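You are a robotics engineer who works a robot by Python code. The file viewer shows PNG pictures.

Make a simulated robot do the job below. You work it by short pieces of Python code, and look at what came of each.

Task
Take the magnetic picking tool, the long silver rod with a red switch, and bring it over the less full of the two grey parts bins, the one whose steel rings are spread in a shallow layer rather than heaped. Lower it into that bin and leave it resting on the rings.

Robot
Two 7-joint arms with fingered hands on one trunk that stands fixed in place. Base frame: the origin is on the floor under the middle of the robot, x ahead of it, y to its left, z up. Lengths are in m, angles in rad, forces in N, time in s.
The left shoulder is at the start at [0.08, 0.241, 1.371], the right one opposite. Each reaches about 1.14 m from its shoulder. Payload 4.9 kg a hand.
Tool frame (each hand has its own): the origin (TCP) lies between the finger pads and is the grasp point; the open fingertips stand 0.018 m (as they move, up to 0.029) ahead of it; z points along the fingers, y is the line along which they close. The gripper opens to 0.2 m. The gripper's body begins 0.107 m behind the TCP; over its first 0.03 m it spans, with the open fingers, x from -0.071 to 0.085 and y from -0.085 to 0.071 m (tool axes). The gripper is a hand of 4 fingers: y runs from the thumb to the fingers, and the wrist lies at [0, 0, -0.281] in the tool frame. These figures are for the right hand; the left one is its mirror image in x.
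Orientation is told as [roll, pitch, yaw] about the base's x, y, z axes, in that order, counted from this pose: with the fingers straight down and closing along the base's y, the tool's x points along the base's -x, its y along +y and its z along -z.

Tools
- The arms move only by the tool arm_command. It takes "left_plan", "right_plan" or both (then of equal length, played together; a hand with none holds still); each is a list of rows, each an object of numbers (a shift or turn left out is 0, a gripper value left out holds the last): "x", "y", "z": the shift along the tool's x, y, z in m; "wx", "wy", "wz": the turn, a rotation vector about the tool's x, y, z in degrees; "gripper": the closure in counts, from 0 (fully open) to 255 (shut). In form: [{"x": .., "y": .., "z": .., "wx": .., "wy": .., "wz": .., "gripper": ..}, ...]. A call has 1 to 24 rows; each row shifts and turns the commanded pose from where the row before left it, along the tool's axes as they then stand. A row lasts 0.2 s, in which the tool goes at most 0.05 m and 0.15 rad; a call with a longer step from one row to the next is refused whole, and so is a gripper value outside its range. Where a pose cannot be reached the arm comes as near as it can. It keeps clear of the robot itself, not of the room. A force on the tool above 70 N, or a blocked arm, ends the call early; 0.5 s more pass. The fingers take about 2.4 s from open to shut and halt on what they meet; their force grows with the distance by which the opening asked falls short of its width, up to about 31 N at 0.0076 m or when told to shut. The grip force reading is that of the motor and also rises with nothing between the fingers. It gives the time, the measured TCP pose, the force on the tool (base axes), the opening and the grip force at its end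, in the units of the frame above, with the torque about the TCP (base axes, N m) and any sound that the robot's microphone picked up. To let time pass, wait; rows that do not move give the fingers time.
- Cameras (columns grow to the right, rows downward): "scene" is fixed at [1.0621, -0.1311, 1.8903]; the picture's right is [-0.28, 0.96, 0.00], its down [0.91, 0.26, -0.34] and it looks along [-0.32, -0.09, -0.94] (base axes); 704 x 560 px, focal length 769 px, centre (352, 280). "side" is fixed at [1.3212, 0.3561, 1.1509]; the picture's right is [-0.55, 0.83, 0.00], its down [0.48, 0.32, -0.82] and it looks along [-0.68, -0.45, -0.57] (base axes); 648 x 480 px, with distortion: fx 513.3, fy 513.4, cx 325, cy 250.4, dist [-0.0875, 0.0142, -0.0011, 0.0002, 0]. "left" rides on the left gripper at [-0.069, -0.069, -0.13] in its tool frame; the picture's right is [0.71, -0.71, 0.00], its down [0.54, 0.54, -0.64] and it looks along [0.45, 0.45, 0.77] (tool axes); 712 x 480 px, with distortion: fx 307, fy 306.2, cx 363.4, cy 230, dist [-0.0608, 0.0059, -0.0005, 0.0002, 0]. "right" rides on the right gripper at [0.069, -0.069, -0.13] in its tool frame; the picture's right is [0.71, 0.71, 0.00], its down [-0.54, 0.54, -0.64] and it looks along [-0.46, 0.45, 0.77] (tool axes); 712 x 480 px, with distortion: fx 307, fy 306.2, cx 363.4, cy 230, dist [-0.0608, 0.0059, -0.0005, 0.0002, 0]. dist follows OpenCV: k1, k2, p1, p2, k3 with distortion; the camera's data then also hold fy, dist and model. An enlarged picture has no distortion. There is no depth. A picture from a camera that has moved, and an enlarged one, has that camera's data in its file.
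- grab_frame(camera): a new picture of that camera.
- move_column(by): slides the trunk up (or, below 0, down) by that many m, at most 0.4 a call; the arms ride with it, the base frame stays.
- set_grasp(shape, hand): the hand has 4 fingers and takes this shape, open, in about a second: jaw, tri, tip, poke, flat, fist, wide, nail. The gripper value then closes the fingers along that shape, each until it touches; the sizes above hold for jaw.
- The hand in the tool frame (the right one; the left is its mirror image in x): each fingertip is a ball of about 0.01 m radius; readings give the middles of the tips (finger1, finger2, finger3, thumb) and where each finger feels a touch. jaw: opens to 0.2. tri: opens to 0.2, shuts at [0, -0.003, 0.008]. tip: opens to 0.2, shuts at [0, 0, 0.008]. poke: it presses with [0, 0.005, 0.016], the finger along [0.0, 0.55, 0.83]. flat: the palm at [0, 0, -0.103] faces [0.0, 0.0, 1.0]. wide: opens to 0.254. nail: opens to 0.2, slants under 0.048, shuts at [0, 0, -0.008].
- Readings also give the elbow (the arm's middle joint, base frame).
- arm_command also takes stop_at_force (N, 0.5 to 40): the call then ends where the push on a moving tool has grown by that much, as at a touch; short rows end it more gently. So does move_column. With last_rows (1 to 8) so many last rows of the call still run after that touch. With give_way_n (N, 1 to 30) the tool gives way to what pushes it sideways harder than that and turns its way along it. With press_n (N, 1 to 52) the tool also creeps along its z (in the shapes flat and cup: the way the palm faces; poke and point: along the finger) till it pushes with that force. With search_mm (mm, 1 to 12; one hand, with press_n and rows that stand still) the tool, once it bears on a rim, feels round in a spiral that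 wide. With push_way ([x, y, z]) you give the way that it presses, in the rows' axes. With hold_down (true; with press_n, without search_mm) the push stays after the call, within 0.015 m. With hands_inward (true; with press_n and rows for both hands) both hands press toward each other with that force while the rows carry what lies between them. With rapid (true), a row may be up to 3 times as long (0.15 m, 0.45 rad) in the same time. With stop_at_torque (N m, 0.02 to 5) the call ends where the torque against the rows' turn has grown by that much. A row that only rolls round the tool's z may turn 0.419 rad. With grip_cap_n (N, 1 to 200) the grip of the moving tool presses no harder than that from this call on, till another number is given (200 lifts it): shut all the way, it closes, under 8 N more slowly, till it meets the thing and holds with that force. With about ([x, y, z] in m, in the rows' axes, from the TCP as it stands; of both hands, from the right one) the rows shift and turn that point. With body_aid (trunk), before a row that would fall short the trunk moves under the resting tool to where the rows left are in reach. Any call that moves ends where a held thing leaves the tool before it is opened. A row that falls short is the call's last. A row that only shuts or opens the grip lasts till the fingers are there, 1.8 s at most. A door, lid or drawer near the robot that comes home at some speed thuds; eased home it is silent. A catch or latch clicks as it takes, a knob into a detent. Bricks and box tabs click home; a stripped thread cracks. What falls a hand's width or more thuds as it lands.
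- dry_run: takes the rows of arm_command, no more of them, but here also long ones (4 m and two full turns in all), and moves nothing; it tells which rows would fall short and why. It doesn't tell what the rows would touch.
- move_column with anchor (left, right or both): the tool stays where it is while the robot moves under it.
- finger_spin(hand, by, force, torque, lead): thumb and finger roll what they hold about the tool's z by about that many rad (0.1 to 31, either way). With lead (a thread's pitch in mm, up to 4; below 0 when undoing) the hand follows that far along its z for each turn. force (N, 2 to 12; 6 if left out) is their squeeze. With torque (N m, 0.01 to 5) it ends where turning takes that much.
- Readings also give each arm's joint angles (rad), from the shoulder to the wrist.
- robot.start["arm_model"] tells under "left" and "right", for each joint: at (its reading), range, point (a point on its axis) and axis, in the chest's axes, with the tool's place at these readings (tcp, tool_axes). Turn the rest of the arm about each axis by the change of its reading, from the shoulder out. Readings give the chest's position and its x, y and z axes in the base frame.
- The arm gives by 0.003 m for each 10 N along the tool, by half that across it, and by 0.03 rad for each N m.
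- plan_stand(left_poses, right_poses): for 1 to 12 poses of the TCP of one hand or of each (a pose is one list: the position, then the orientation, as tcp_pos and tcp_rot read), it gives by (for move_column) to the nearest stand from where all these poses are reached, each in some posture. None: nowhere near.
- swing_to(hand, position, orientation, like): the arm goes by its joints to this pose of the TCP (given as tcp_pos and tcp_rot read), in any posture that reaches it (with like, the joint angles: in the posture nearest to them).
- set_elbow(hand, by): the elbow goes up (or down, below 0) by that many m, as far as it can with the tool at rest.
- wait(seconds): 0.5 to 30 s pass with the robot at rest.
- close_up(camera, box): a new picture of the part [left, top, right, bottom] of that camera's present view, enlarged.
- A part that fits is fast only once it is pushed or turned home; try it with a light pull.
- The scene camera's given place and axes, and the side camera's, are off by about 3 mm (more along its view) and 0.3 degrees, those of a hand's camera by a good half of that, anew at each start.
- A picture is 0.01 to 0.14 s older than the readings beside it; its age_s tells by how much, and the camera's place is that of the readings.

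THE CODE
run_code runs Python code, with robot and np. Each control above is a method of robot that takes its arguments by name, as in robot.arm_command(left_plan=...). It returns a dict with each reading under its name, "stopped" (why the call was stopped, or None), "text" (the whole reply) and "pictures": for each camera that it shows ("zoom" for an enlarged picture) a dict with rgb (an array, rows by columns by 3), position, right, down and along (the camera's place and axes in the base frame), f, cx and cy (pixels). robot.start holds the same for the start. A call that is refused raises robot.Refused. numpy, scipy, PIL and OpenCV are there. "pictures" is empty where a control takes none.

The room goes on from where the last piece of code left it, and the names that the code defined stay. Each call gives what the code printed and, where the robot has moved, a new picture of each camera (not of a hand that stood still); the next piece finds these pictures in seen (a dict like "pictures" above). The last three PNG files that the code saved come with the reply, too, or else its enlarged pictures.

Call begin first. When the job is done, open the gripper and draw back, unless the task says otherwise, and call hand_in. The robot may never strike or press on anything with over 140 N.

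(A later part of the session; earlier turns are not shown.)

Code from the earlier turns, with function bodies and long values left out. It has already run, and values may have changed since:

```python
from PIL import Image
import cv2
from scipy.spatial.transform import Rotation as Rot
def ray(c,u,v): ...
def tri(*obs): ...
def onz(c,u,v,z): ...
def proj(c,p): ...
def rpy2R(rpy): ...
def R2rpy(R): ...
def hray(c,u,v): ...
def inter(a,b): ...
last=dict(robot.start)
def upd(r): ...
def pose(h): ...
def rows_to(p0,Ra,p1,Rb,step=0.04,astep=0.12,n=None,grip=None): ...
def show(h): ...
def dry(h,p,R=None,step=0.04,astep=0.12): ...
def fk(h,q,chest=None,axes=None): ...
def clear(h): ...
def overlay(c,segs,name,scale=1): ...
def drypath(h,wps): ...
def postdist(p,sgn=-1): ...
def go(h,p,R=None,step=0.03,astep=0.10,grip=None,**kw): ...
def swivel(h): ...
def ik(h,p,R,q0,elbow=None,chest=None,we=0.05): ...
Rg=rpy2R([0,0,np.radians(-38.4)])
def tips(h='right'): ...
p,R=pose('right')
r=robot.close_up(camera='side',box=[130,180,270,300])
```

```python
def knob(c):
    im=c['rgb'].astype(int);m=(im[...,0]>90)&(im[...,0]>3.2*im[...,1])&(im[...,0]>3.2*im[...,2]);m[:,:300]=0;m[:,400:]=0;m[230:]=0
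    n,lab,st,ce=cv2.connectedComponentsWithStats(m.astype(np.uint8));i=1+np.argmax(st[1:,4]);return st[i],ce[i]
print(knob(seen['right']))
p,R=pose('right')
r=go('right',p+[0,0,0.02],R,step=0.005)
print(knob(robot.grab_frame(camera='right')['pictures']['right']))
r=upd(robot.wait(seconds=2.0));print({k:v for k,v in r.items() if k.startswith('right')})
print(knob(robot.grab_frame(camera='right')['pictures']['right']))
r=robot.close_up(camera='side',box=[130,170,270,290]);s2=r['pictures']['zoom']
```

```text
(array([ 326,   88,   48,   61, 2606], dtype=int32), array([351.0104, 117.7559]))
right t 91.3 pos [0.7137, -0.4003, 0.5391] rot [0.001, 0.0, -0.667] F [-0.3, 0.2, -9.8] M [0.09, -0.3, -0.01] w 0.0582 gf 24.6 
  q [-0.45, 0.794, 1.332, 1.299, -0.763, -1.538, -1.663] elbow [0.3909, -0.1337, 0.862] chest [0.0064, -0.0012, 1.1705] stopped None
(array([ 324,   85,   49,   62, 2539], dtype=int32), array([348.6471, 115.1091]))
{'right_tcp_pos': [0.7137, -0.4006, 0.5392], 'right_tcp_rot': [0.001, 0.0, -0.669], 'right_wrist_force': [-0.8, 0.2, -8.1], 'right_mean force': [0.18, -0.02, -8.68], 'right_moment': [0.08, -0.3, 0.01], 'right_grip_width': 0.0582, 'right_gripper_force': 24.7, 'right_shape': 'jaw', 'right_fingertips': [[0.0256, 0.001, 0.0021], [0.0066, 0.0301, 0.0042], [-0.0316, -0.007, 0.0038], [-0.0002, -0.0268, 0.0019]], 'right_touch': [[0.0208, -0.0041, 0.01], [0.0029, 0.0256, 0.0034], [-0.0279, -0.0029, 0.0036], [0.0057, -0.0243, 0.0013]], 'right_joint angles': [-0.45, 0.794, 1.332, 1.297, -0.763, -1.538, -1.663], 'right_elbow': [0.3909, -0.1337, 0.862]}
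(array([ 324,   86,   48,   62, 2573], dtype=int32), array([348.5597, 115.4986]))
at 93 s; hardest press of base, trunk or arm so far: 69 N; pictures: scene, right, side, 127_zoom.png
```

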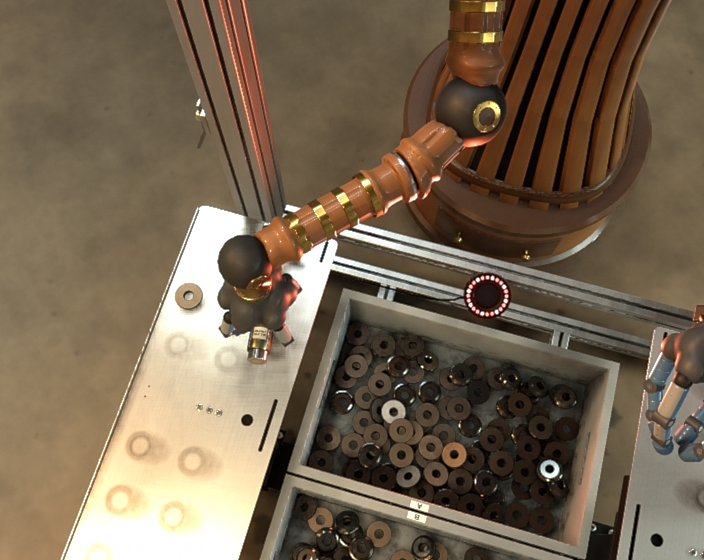

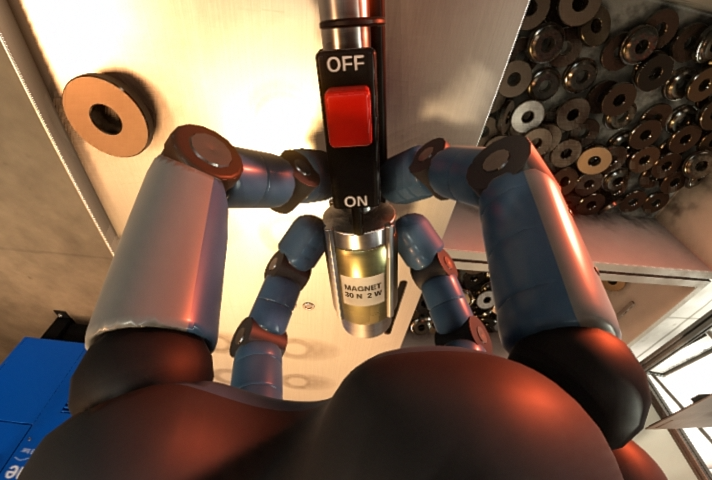

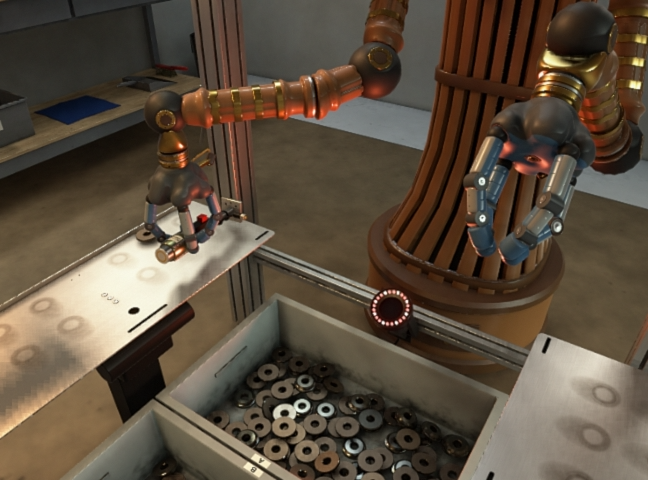

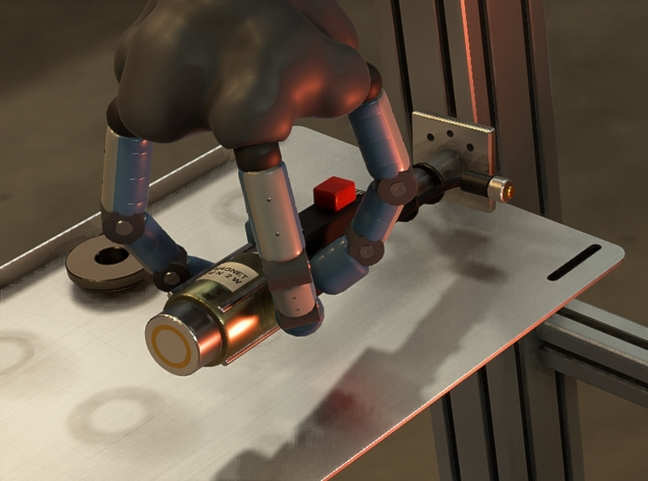

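```python
r=go('right',[0.7145,-0.399,0.508],Rg,step=0.005)
r=go('right',[0.7145,-0.399,0.497],Rg,step=0.003)
r=upd(robot.wait(seconds=0.5));print(r['right_mean force'],r['right_moment'])
r=robot.close_up(camera='side',box=[130,190,270,310])
```

```text
right t 95.2 pos [0.7147, -0.397, 0.5079] rot [-0.015, 0.015, -0.665] F [0.6, 0.7, -5.8] M [0.03, 0.5, 0.01] w 0.0589 gf 24.8 
  q [-0.415, 0.785, 1.326, 1.199, -0.775, -1.485, -1.627] elbow [0.3929, -0.1503, 0.8623] chest [0.007, 0.001, 1.1708] stopped None
right t 96.3 pos [0.714, -0.3997, 0.4987] rot [-0.017, 0.013, -0.675] F [2.8, 0.7, -1.2] M [-0.02, 1.04, 0.05] w 0.0603 gf 25.0 
  q [-0.407, 0.787, 1.339, 1.178, -0.784, -1.459, -1.62] elbow [0.3924, -0.1521, 0.8622] chest [0.0069, 0.0011, 1.171] stopped None
[2.48, 0.1, -0.71] [0.01, 1.02, 0.04]
at 97 s; hardest press of base, trunk or arm so far: 69 N; pictures: scene, right, side, 132_zoom.png
```

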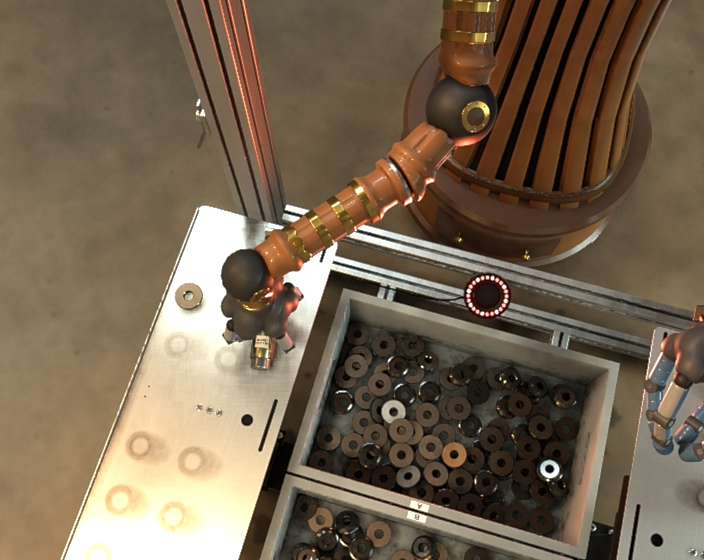

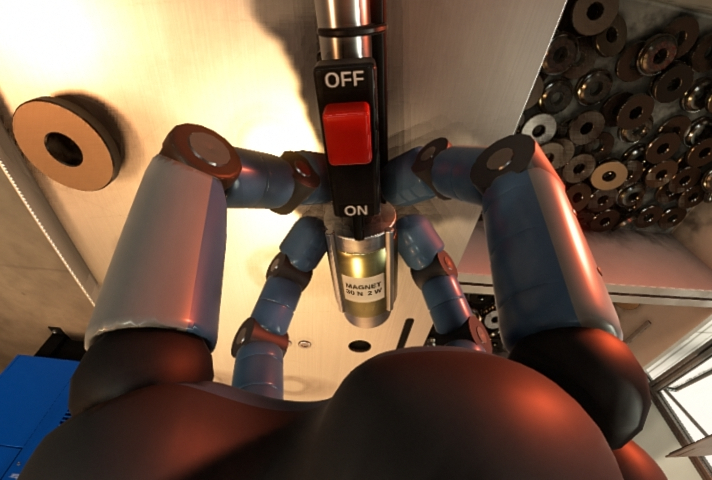

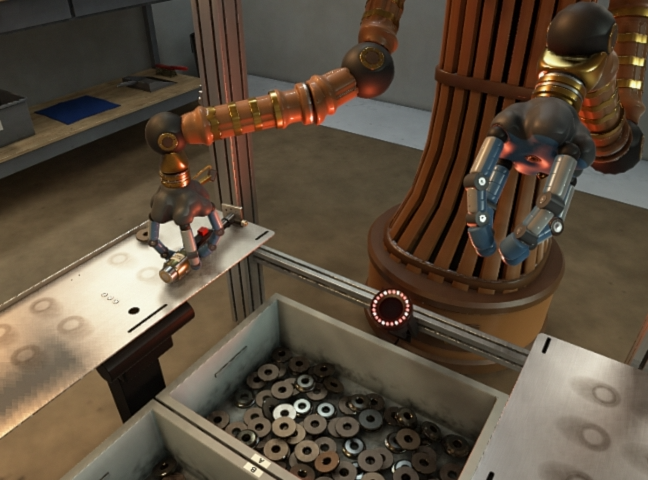

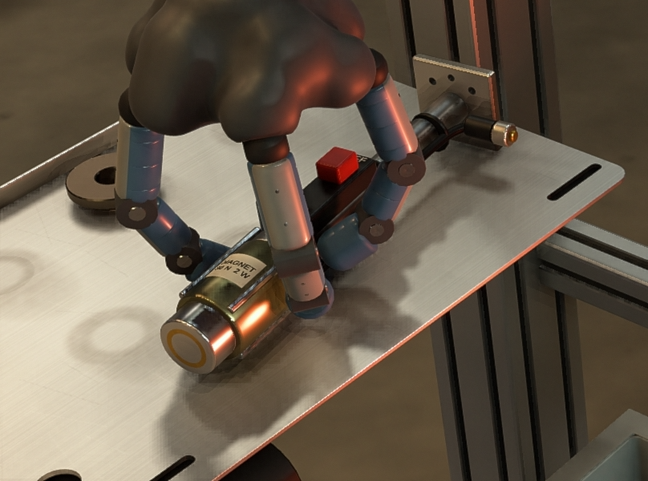

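```python
r=upd(robot.arm_command(right_plan=[dict(z=0.001),dict(z=0.001),{},{}],grip_cap_n=8));show('right')
r=upd(robot.arm_command(right_plan=[dict(gripper=g) for g in (200,190,182,175,168,160,150,140,130,120)]));show('right');print(r['text'][-300:])
r=robot.close_up(camera='side',box=[130,190,270,310])
```

```text
right t 98.0 pos [0.7125, -0.3992, 0.4978] rot [-0.004, 0.002, -0.673] F [-0.7, -1.5, 3.7] M [-0.13, 0.41, 0.11] w 0.0613 gf 8.3 
  q [-0.415, 0.78, 1.346, 1.192, -0.764, -1.452, -1.63] elbow [0.3894, -0.1491, 0.8612] chest [0.0054, 0.001, 1.1717] stopped None
right t 99.9 pos [0.7121, -0.3994, 0.4993] rot [-0.039, 0.028, -0.669] F [1.0, 0.2, -2.0] M [0.0, 0.05, 0.0] w 0.0626 gf 8.3 
  q [-0.394, 0.789, 1.321, 1.159, -0.803, -1.471, -1.611] elbow [0.3946, -0.1517, 0.8627] chest [0.0049, -0.0004, 1.1714] stopped stopped in row 1 (right hand): the held thing left the tool; the commanded pose is now the measured one
189, 0.651]
chest position: [0.0049, -0.0004, 1.1714]
chest axes: [[1.0, 0.0, -0.0049], [0.0, 1.0, -0.0001], [0.0049, 0.0001, 1.0]]
hardest press of base, trunk or arm so far: 69 N
stops so far: 2
stopped in row 1 (right hand): the held thing left the tool; the commanded pose is now the measured one
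at 100 s; hardest press of base, trunk or arm so far: 69 N; pictures: scene, side, 136_zoom.png
```

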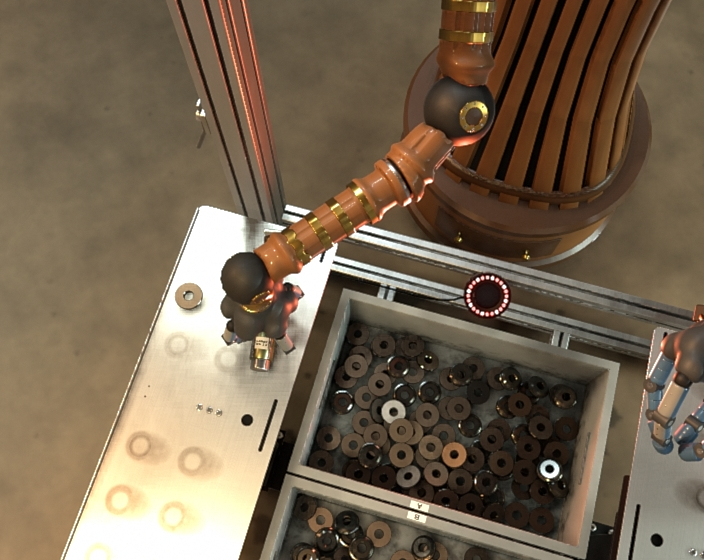

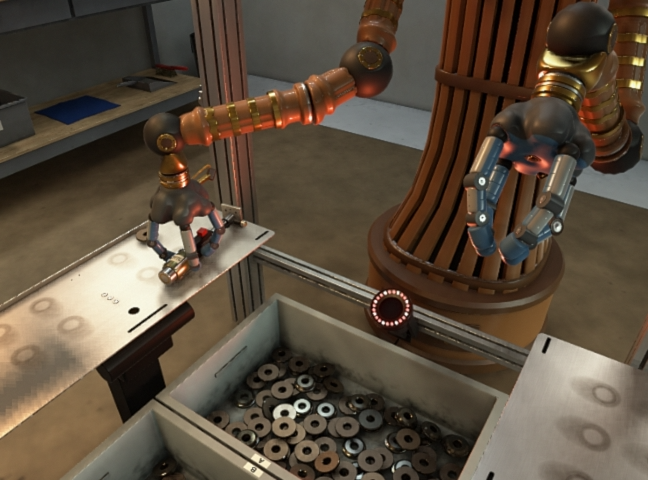

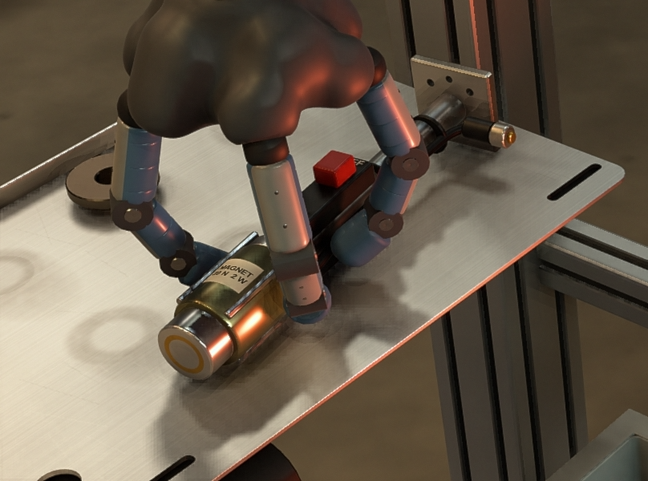

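```python
r=upd(robot.arm_command(right_plan=[dict(gripper=120)]));show('right');print(tips())
r=go('right',[0.700,-0.401,0.503],Rg,step=0.006,astep=0.02)
c5=robot.grab_frame(camera='right')['pictures']['right']
r=robot.close_up(camera='right',box=[250,30,480,370]);c6=r['pictures']['zoom']
r=robot.close_up(camera='side',box=[130,190,270,310]);s3=r['pictures']['zoom']
```

```text
right t 103.0 pos [0.7125, -0.3999, 0.5002] rot [-0.038, 0.026, -0.671] F [-1.0, -0.4, -0.2] M [-0.01, -0.01, 0.01] w 0.1056 gf 0.1 
  q [-0.396, 0.789, 1.321, 1.161, -0.801, -1.471, -1.611] elbow [0.3946, -0.1517, 0.8627] chest [0.0046, -0.0003, 1.1714] stopped None
[[ 0.6632 -0.3617  0.4939]
 [ 0.7515 -0.3509  0.4895]
 [ 0.7611 -0.4384  0.491 ]
 [ 0.6727 -0.4495  0.4941]]
right t 104.1 pos [0.7004, -0.4007, 0.5022] rot [-0.001, -0.002, -0.666] F [-0.5, -0.2, -0.5] M [0.0, -0.03, 0.02] w 0.1056 gf 0.1 
  q [-0.452, 0.756, 1.358, 1.262, -0.735, -1.484, -1.656] elbow [0.3791, -0.1447, 0.8498] chest [0.0045, -0.0002, 1.1714] stopped None
at 104 s; hardest press of base, trunk or arm so far: 69 N; pictures: scene, right, side, 141_zoom.png, 142_zoom.png
```

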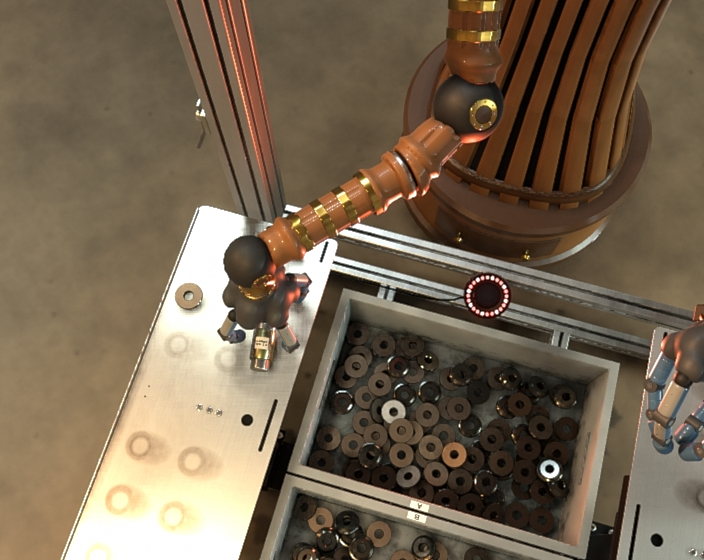

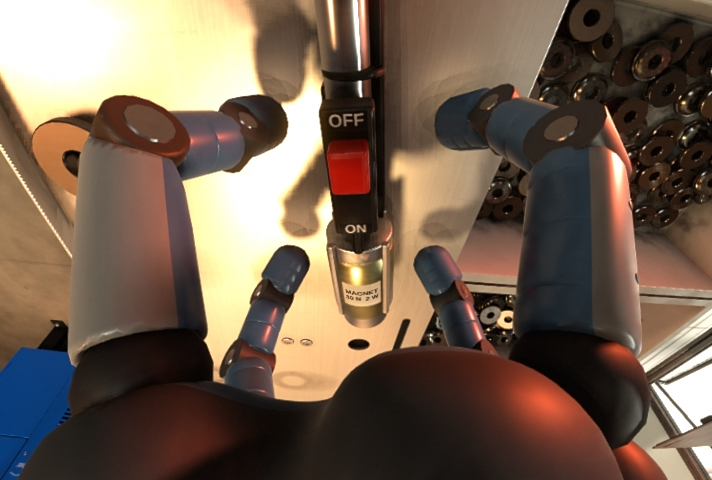

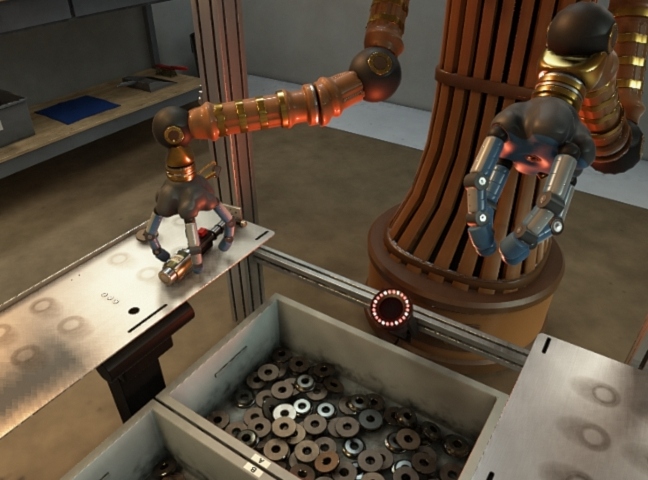

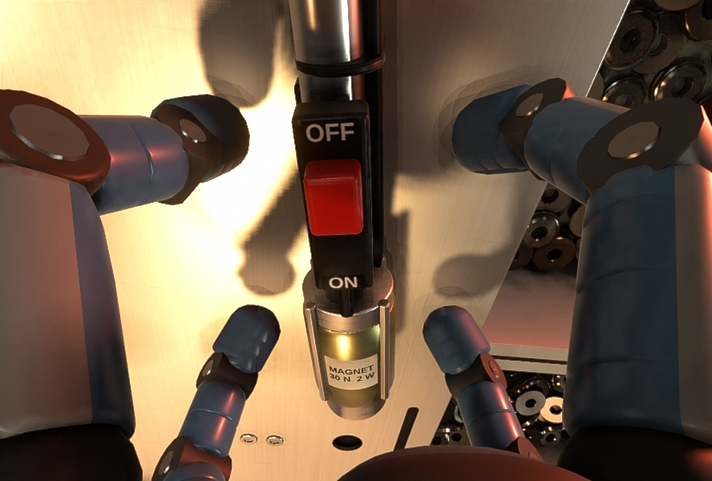

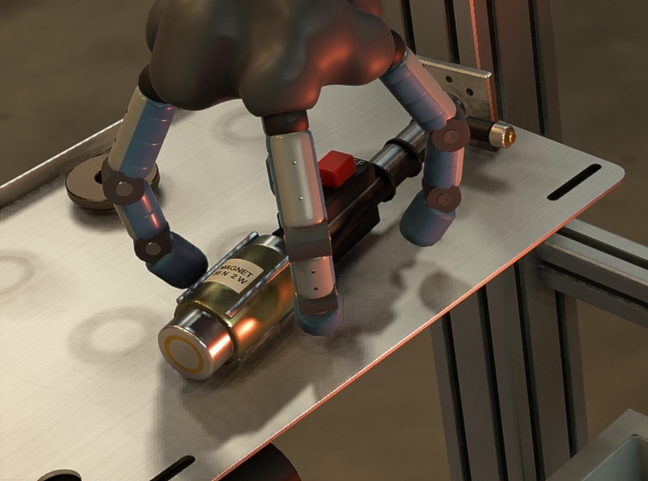

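```python
OFF=onz(c6,330,132,0.5165);ON=onz(c6,343,283,0.5151);LB=onz(c6,351,374,0.5095);print(OFF,ON,LB)
d=(LB-OFF)[:2];d/=np.linalg.norm(d);ang=np.arctan2(d[1],d[0]);print(np.degrees(ang))
G=np.r_[OFF[:2]+0.031*d+0.001*np.array([-d[1],d[0]]),0.4965];print(G)
Rg=rpy2R([0,0,ang-np.pi/4])
r=go('right',[G[0],G[1],0.502],Rg,step=0.008,astep=0.02)
r=go('right',G,Rg,step=0.003,stop_at_force=4)
r=upd(robot.arm_command(right_plan=[dict(gripper=165)],grip_cap_n=25));show('right');print(tips())
```

```text
[ 0.6453 -0.4141  0.5165] [ 0.6998 -0.405   0.5151] [ 0.7587 -0.3955  0.5095]
9.335304643248238
[ 0.6757 -0.4081  0.4965]
right t 105.3 pos [0.6742, -0.4093, 0.5013] rot [-0.001, 0.0, -0.625] F [-0.3, 0.1, 0.2] M [-0.01, -0.01, 0.0] w 0.1056 gf 0.0 
  q [-0.487, 0.71, 1.372, 1.34, -0.693, -1.524, -1.731] elbow [0.3615, -0.1397, 0.8384] chest [0.0051, 0.0003, 1.17] stopped None
right t 106.1 pos [0.6756, -0.4067, 0.4968] rot [-0.001, 0.001, -0.625] F [-0.4, 0.3, 0.2] M [0.02, 0.02, 0.01] w 0.1056 gf 0.1 
  q [-0.482, 0.71, 1.368, 1.325, -0.693, -1.513, -1.723] elbow [0.3639, -0.1354, 0.8412] chest [0.0052, 0.0003, 1.17] stopped None
right t 107.6 pos [0.6754, -0.4069, 0.4973] rot [-0.001, 0.001, -0.625] F [-1.5, -0.7, 0.6] M [-0.03, -0.03, 0.0] w 0.0713 gf 0.1 
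  q [-0.482, 0.71, 1.37, 1.326, -0.691, -1.513, -1.724] elbow [0.3639, -0.1354, 0.8412] chest [0.0052, 0.0004, 1.17] stopped None
[[ 0.6402 -0.3803  0.4894]
 [ 0.7018 -0.3705  0.4886]
 [ 0.7111 -0.4319  0.4889]
 [ 0.6493 -0.4427  0.4891]]
at 108 s; hardest press of base, trunk or arm so far: 69 N; pictures: scene, right, side
```

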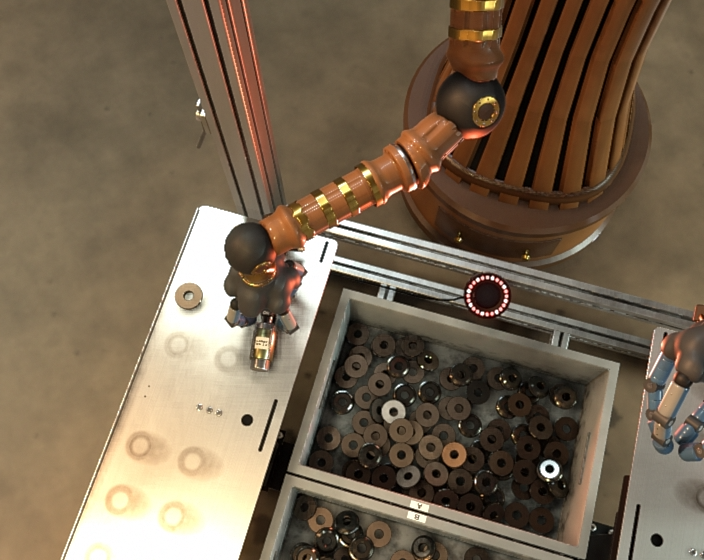

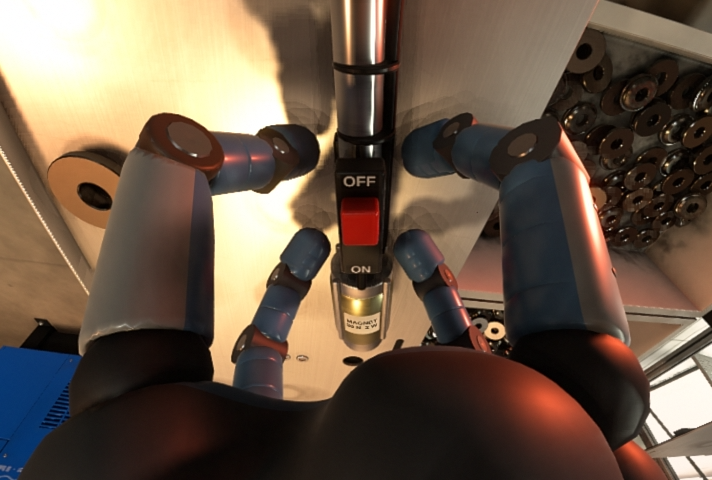

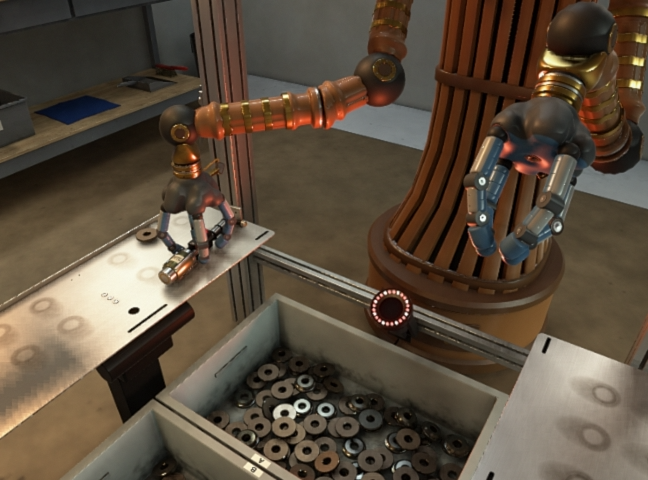

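```python
r=upd(robot.arm_command(right_plan=[dict(gripper=g) for g in (175,185,195,205,215,225,240,255)]+[{}]*3,grip_cap_n=25));show('right')
print(r['right_fingertips'],r.get('right_touch'))
Image.fromarray(robot.grab_frame(camera='right')['pictures']['right']['rgb']).save('closed.png')
assert not r['stopped']
p,R=pose('right')
r=go('right',p+[0,0,0.025],Rg,step=0.005)
r=upd(robot.wait(seconds=1.0));print({k:v for k,v in r.items() if k.startswith('right')})
s4=robot.close_up(camera='side',box=[130,170,270,290])['pictures']['zoom'];Image.fromarray(s4['rgb']).save('s4.png')
```

```text
right t 111.4 pos [0.6746, -0.4082, 0.4977] rot [0.001, 0.0, -0.627] F [-2.2, -0.2, -0.5] M [-0.03, -0.05, -0.02] w 0.0476 gf 24.9 
  q [-0.483, 0.709, 1.37, 1.326, -0.689, -1.511, -1.723] elbow [0.3628, -0.1404, 0.839] chest [0.0054, 0.0002, 1.17] stopped None
[[0.0196, 0.0065, 0.0023], [0.0062, 0.0199, 0.0017], [-0.0216, -0.0061, 0.0033], [0.0, -0.0253, 0.0036]] [[0.017, 0.0007, 0.006], [0.0011, 0.0168, -0.0009], [-0.0175, -0.0009, 0.0061], [0.0046, -0.021, 0.0009]]
right t 112.7 pos [0.6775, -0.4073, 0.5234] rot [0.003, 0.005, -0.616] F [0.2, 1.5, -7.8] M [0.01, 0.18, 0.0] w 0.0464 gf 25.3 
  q [-0.496, 0.728, 1.367, 1.382, -0.703, -1.564, -1.752] elbow [0.3652, -0.1331, 0.8464] chest [0.0044, -0.0009, 1.1707] stopped None
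{'right_tcp_pos': [0.6773, -0.4074, 0.523], 'right_tcp_rot': [0.003, 0.005, -0.616], 'right_wrist_force': [-1.1, 0.3, -7.7], 'right_mean force': [-0.11, -0.26, -8.49], 'right_moment': [0.01, 0.17, 0.01], 'right_grip_width': 0.0464, 'right_gripper_force': 25.0, 'right_shape': 'jaw', 'right_fingertips': [[0.019, 0.0101, 0.0012], [0.0053, 0.02, 0.0032], [-0.017, -0.0091, 0.0014], [0.0006, -0.0208, 0.0014]], 'right_touch': [[0.014, 0.0056, 0.0075], [0.0005, 0.0166, 0.0019], [-0.0143, -0.0038, 0.005], [0.0026, -0.0162, 0.0024]], 'right_joint angles': [-0.496, 0.728, 1.368, 1.381, -0.705, -1.564, -1.752], 'right_elbow': [0.3652, -0.1331, 0.8464]}
at 114 s; hardest press of base, trunk or arm so far: 69 N; pictures: scene, right, side, closed.png, s4.png
```

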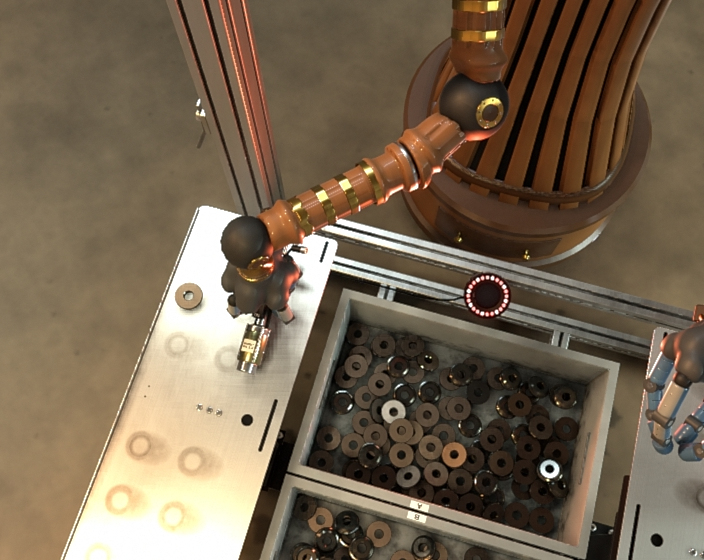

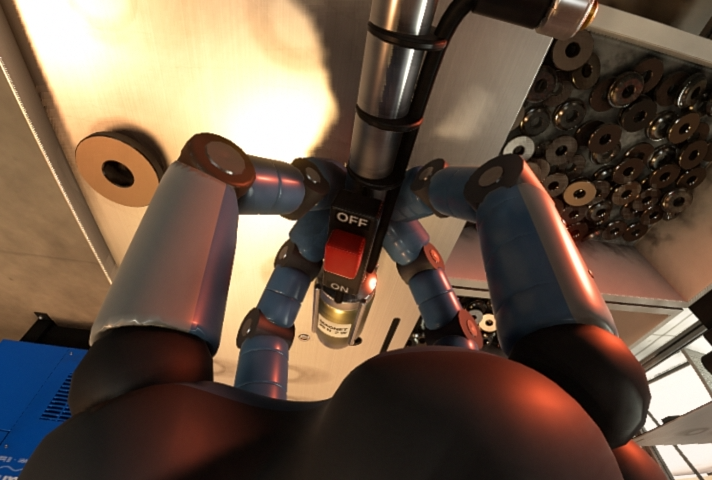

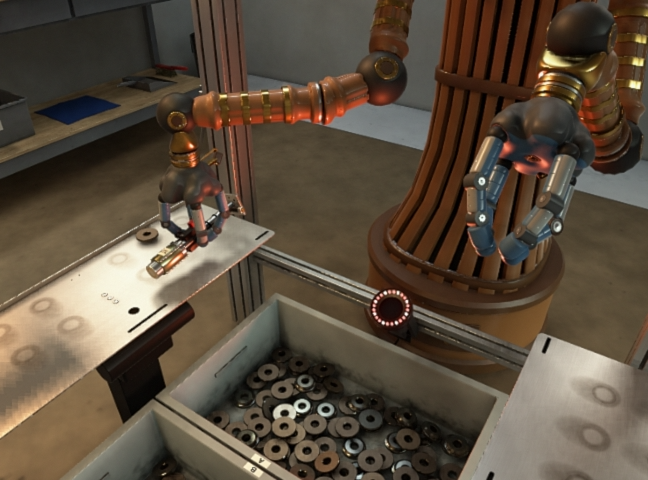

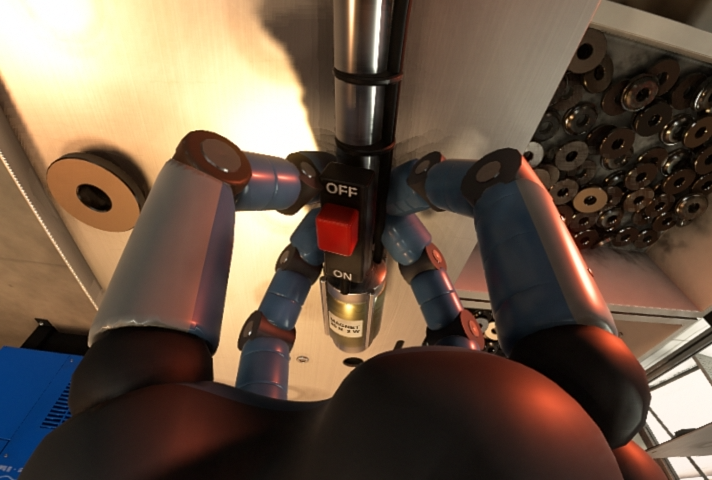

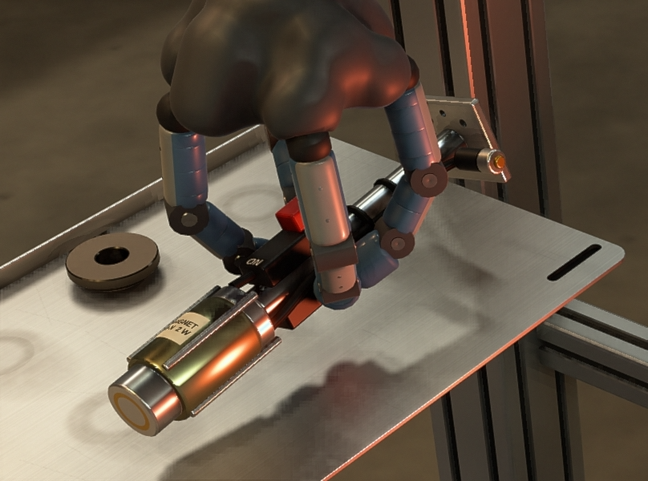

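```python
A0=robot.grab_frame(camera='right')['pictures']['right']
p,R=pose('right')
r=go('right',p+[0,0,0.015],Rg,step=0.005)
A1=robot.grab_frame(camera='right')['pictures']['right']
r=upd(robot.wait(seconds=3.0));print({k:v for k,v in r.items() if k.startswith('right')})
A2=robot.grab_frame(camera='right')['pictures']['right']
Image.fromarray(np.hstack([cv2.resize(a['rgb'][0:370,270:470],None,fx=2,fy=2) for a in (A0,A1,A2)])).save('cmp.png')
s4=robot.close_up(camera='side',box=[130,170,270,290])['pictures']['zoom'];Image.fromarray(s4['rgb']).save('s4.png')
c7=robot.close_up(camera='right',box=[270,140,450,360])['pictures']['zoom'];Image.fromarray(c7['rgb']).save('c7.png')
```

```text
right t 115.0 pos [0.6758, -0.4083, 0.5368] rot [0.003, -0.003, -0.626] F [-0.1, -0.5, -8.4] M [0.03, 0.21, -0.01] w 0.0464 gf 25.0 
  q [-0.511, 0.738, 1.377, 1.421, -0.714, -1.585, -1.761] elbow [0.3659, -0.1275, 0.8464] chest [0.0044, -0.0009, 1.1711] stopped None
{'right_tcp_pos': [0.6761, -0.4084, 0.537], 'right_tcp_rot': [0.003, -0.003, -0.626], 'right_wrist_force': [-0.1, 0.9, -8.6], 'right_mean force': [-0.04, -0.06, -8.46], 'right_moment': [0.01, 0.17, 0.02], 'right_grip_width': 0.0464, 'right_gripper_force': 24.4, 'right_shape': 'jaw', 'right_fingertips': [[0.019, 0.0101, 0.0012], [0.0053, 0.02, 0.0032], [-0.017, -0.0091, 0.0014], [0.0006, -0.0208, 0.0014]], 'right_touch': [[0.014, 0.0063, 0.008], [0.0014, 0.0157, 0.0016], [-0.0139, -0.0038, 0.004], [0.0033, -0.0168, 0.0018]], 'right_joint angles': [-0.511, 0.738, 1.375, 1.419, -0.716, -1.585, -1.761], 'right_elbow': [0.3659, -0.1275, 0.8464]}
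at 118 s; hardest press of base, trunk or arm so far: 69 N; pictures: scene, right, side, cmp.png, s4.png, c7.png
```

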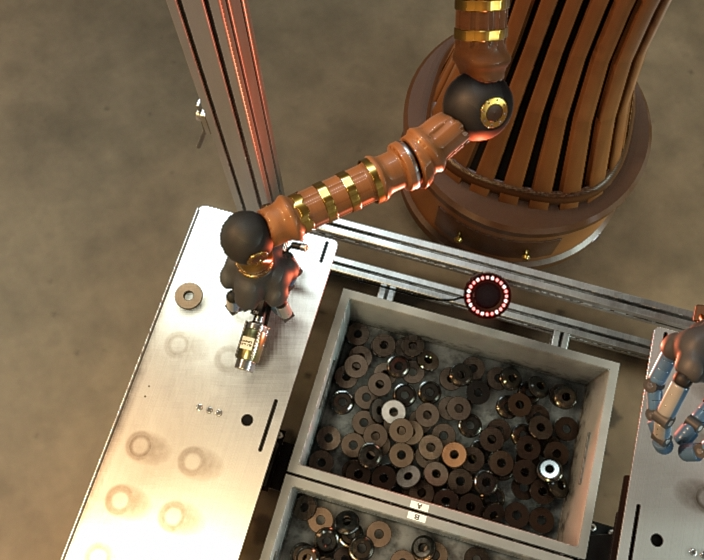

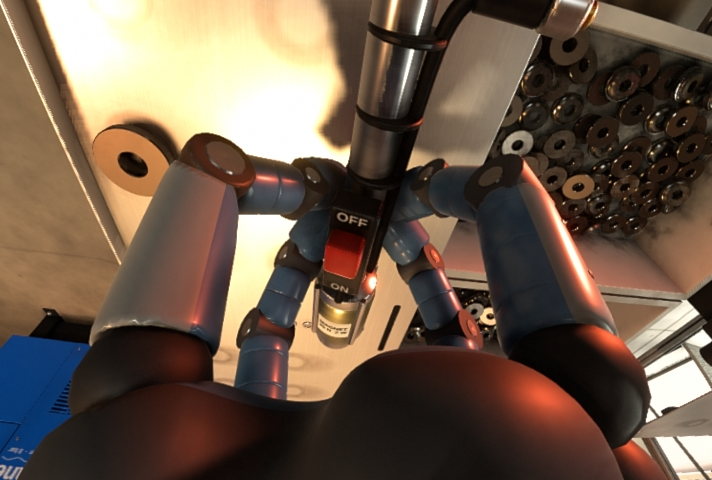

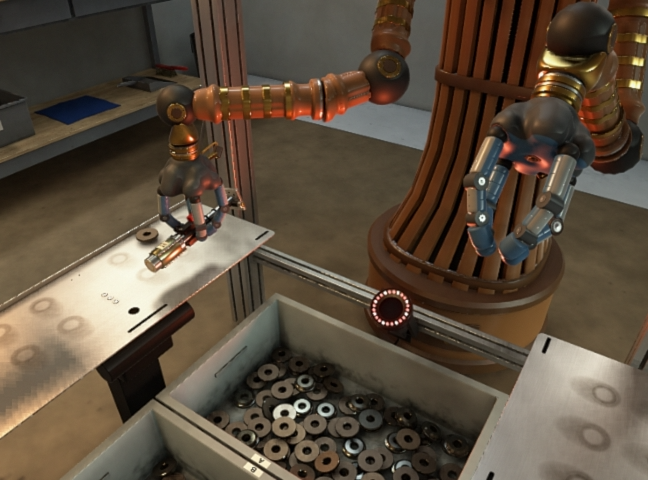

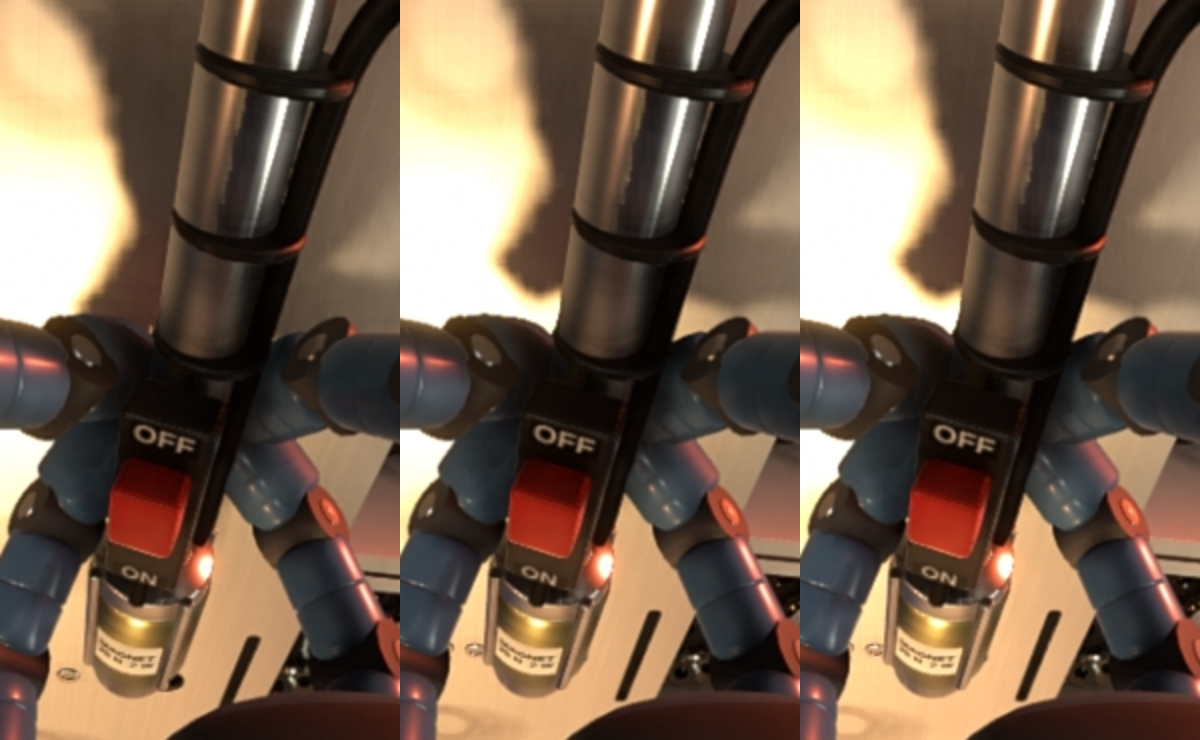

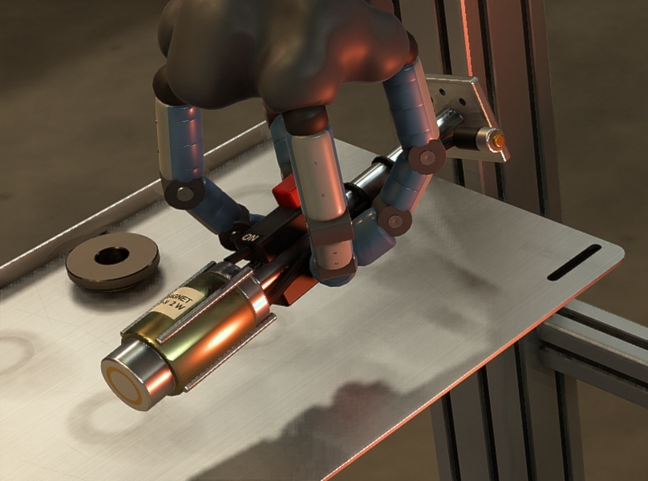

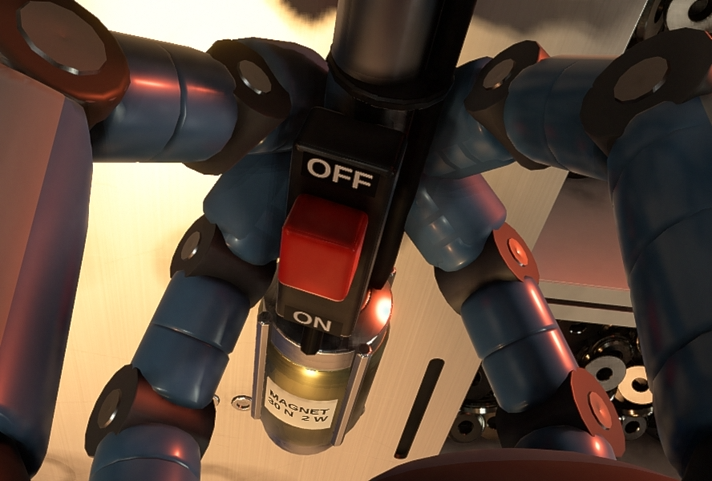

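```python
sc=robot.close_up(camera='scene',box=[205,225,345,390])['pictures']['zoom'];Image.fromarray(sc['rgb']).save('sc.png')
zb=robot.close_up(camera='scene',box=[280,280,630,558])['pictures']['zoom']
def ortho(c,z,x0=0.53,x1=0.97,y0=-0.32,y1=0.32,s=1600):
    xs=x0+np.arange(int((x1-x0)*s))/s;ys=y0+np.arange(int((y1-y0)*s))/s
    X,Y=np.meshgrid(xs,ys,indexing='ij');P=np.stack([X,Y,np.full_like(X,z)],-1)-c['position']
    w=P@c['along'];u=c['f']*(P@c['right'])/w+c['cx'];v=c['f']*(P@c['down'])/w+c['cy']
    im=cv2.remap(np.ascontiguousarray(c['rgb']),u.astype(np.float32),v.astype(np.float32),cv2.INTER_CUBIC)
    im=(255*(im/255.)**0.6).astype(np.uint8)
    for x in np.arange(0.55,0.96,0.05):
        cv2.line(im,(0,int((x-x0)*s)),(14,int((x-x0)*s)),(255,255,0),1);cv2.putText(im,'%.2f'%x,(16,int((x-x0)*s)+4),0,0.45,(255,255,0),1)
    for y in np.arange(-0.3,0.31,0.05):
        cv2.line(im,(int((y-y0)*s),0),(int((y-y0)*s),14),(255,255,0),1);cv2.putText(im,'%.2f'%y,(int((y-y0)*s)-18,28),0,0.45,(255,255,0),1)
    return im
Image.fromarray(ortho(zb,0.178)).save('ortho.png')
sb=robot.close_up(camera='side',box=[200,320,480,480])['pictures']['zoom'];Image.fromarray((255*(sb['rgb']/255.)**0.6).astype(np.uint8)).save('sb.png')
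print('label',tri((c7,301,405),(s4,178,306)))
print('ON',tri((c7,312,322),(s4,250,238)))
print('conn',tri((A2,597,10),(s4,499,141)))
```

```text
label (array([ 0.772 , -0.4136,  0.5457]), [0.0007, 0.0007])
ON (array([ 0.7156, -0.416 ,  0.5571]), [0.0012, 0.0012])
conn (array([ 0.5734, -0.3606,  0.5684]), [0.0011, 0.0011])
at 118 s; hardest press of base, trunk or arm so far: 69 N; pictures: sc.png, ortho.png, sb.png
```

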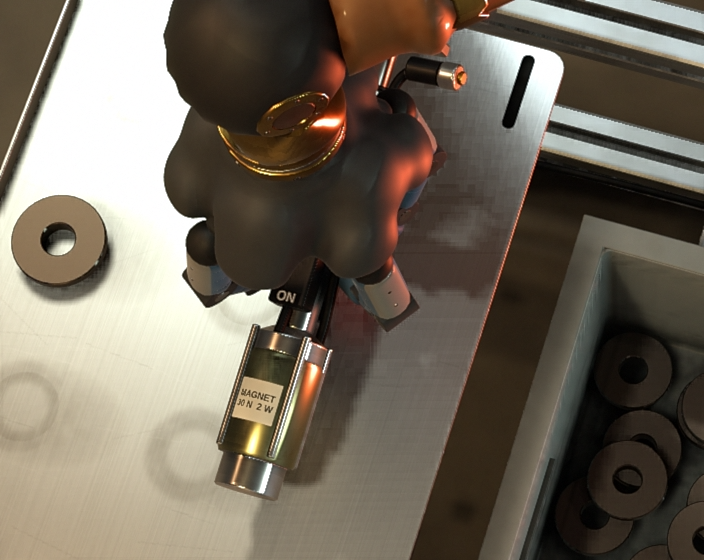

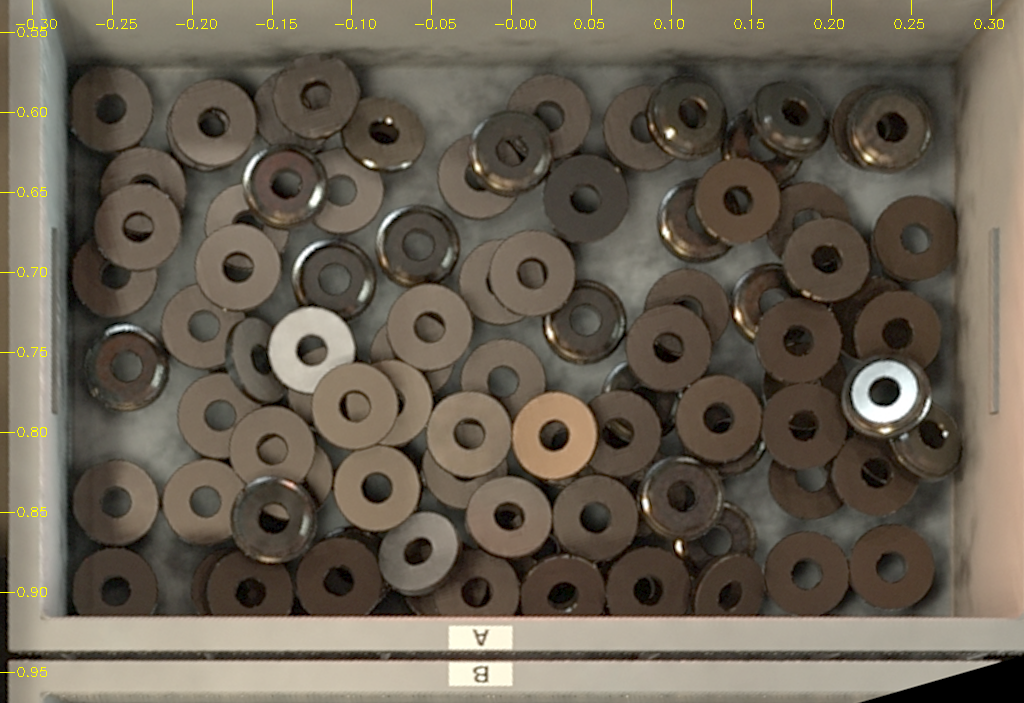

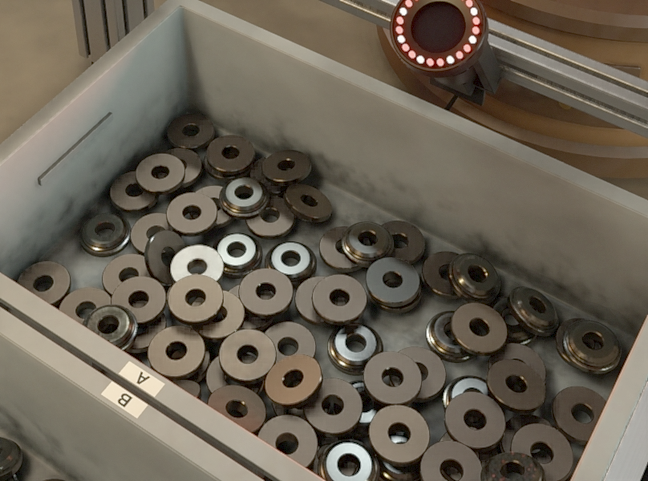

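```python
p,Rh=pose('right')
# tool frame in hand
ax=np.array([0.196,0.001,-0.028]);ax/=np.linalg.norm(ax)
ax_h=Rh.T@ax; c_h=Rh.T@(np.array([0.676,-0.407,0.5415])-p)
Rlevel=Rot.from_euler('y',np.radians(-8)).as_matrix()@Rh
Rplace=Rot.from_euler('z',np.pi/2).as_matrix()@Rot.from_euler('x',np.radians(-9)).as_matrix()@Rlevel
print(Rplace@ax_h,Rplace[:,2],R2rpy(Rplace))
for el in ([0.38,-0.14,0.65],[0.33,-0.05,0.66],[0.42,-0.22,0.68]):
    q,e=ik('right',np.array([0.747,-0.004,0.195]),Rplace,np.array([-0.3,0.7,0.3,0.7,0,-1,-2.3]),np.array(el),chest=[0.005,0,0.984]);print(q,e,fk('right',q,[0.005,0,0.984])[0][3])
def hold():
    print('  tips',last['right_fingertips'],'touch',len(last.get('right_touch',[])))
r=go('right',[0.685,-0.405,0.585],Rh,step=0.01);hold()
dry('right',[0.72,-0.14,0.585],Rh)
r=go('right',[0.70,-0.27,0.585],Rh,step=0.015);clear('right');hold()
r=go('right',[0.72,-0.14,0.585],Rh,step=0.015);clear('right');hold();swivel('right')
```

```text
[-0.0046  1.     -0.003 ] [ 0.1542  0.1433 -0.9776] [-0.0443 -0.2075  0.9608]
[-0.3522  0.5469  0.1102  0.7499  0.0497 -1.1052 -2.2928] 0.0003267776601686879 [ 0.3337 -0.1506  0.6229]
[-0.7479  0.7448  1.2745  0.7538 -0.6052 -1.0138 -2.6597] 5.331103294997166e-05 [ 0.3367 -0.0555  0.6627]
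[ 0.1599  0.8145 -1.4751  0.7514  0.9595 -0.8846 -1.8256] 0.00017644945199775375 [ 0.4114 -0.25    0.6795]
right t 119.4 pos [0.6858, -0.4055, 0.5848] rot [0.003, -0.003, -0.626] F [0.6, 0.6, -8.1] M [0.01, 0.19, 0.02] w 0.0458 gf 25.3 
  q [-0.511, 0.782, 1.342, 1.48, -0.752, -1.663, -1.777] elbow [0.3814, -0.1146, 0.8589] chest [0.0045, -0.0008, 1.171] stopped None
  tips [[0.019, 0.0101, 0.0012], [0.0053, 0.02, 0.0032], [-0.017, -0.0091, 0.0014], [0.0006, -0.0208, 0.0014]] touch 4
every row is in reach
right fingertips at the last pose, as now bent (base frame): [[0.709, -0.119, 0.584], [0.727, -0.119, 0.582], [0.728, -0.156, 0.584], [0.707, -0.156, 0.584]]
right t 121.8 pos [0.6975, -0.2686, 0.5842] rot [0.002, -0.005, -0.626] F [0.0, 0.2, -10.1] M [-0.01, 0.13, 0.0] w 0.0458 gf 24.8 
  q [-0.759, 0.789, 1.379, 1.506, -0.77, -1.653, -1.574] elbow [0.339, -0.047, 0.8597] chest [0.0054, 0.0007, 1.1716] stopped None
  axis clearance to post upper/fore/hand [0.378, 0.302, 0.313]
  tips [[0.019, 0.0101, 0.0012], [0.0049, 0.0202, 0.002], [-0.017, -0.0091, 0.0014], [0.0006, -0.0208, 0.0014]] touch 4
right t 124.5 pos [0.7218, -0.1412, 0.5848] rot [0.002, -0.003, -0.626] F [-0.1, -0.2, -9.0] M [0.03, 0.2, -0.03] w 0.0458 gf 25.0 
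  q [-0.887, 0.84, 1.353, 1.401, -0.81, -1.609, -1.358] elbow [0.3242, -0.0066, 0.8794] chest [0.0057, 0.0021, 1.1711] stopped None
  axis clearance to post upper/fore/hand [0.39, 0.405, 0.424]
  tips [[0.0173, 0.0107, 0.0011], [0.0054, 0.0192, 0.002], [-0.017, -0.0091, 0.0014], [0.0006, -0.0208, 0.0014]] touch 4
-60 [ 0.3209 -0.2284  0.7911]
-45 [ 0.3115 -0.1652  0.7919]
-30 [ 0.3094 -0.1032  0.8075]
-15 [ 0.3148 -0.0468  0.837 ]
0 [0.3273 0.0004 0.8784]
15 [0.346  0.0349 0.9289]
30 [0.3697 0.0546 0.9849]
45 [0.3968 0.0579 1.0427]
60 [0.4254 0.0448 1.0984]
at 125 s; hardest press of base, trunk or arm so far: 69 N; pictures: scene, right, side
```

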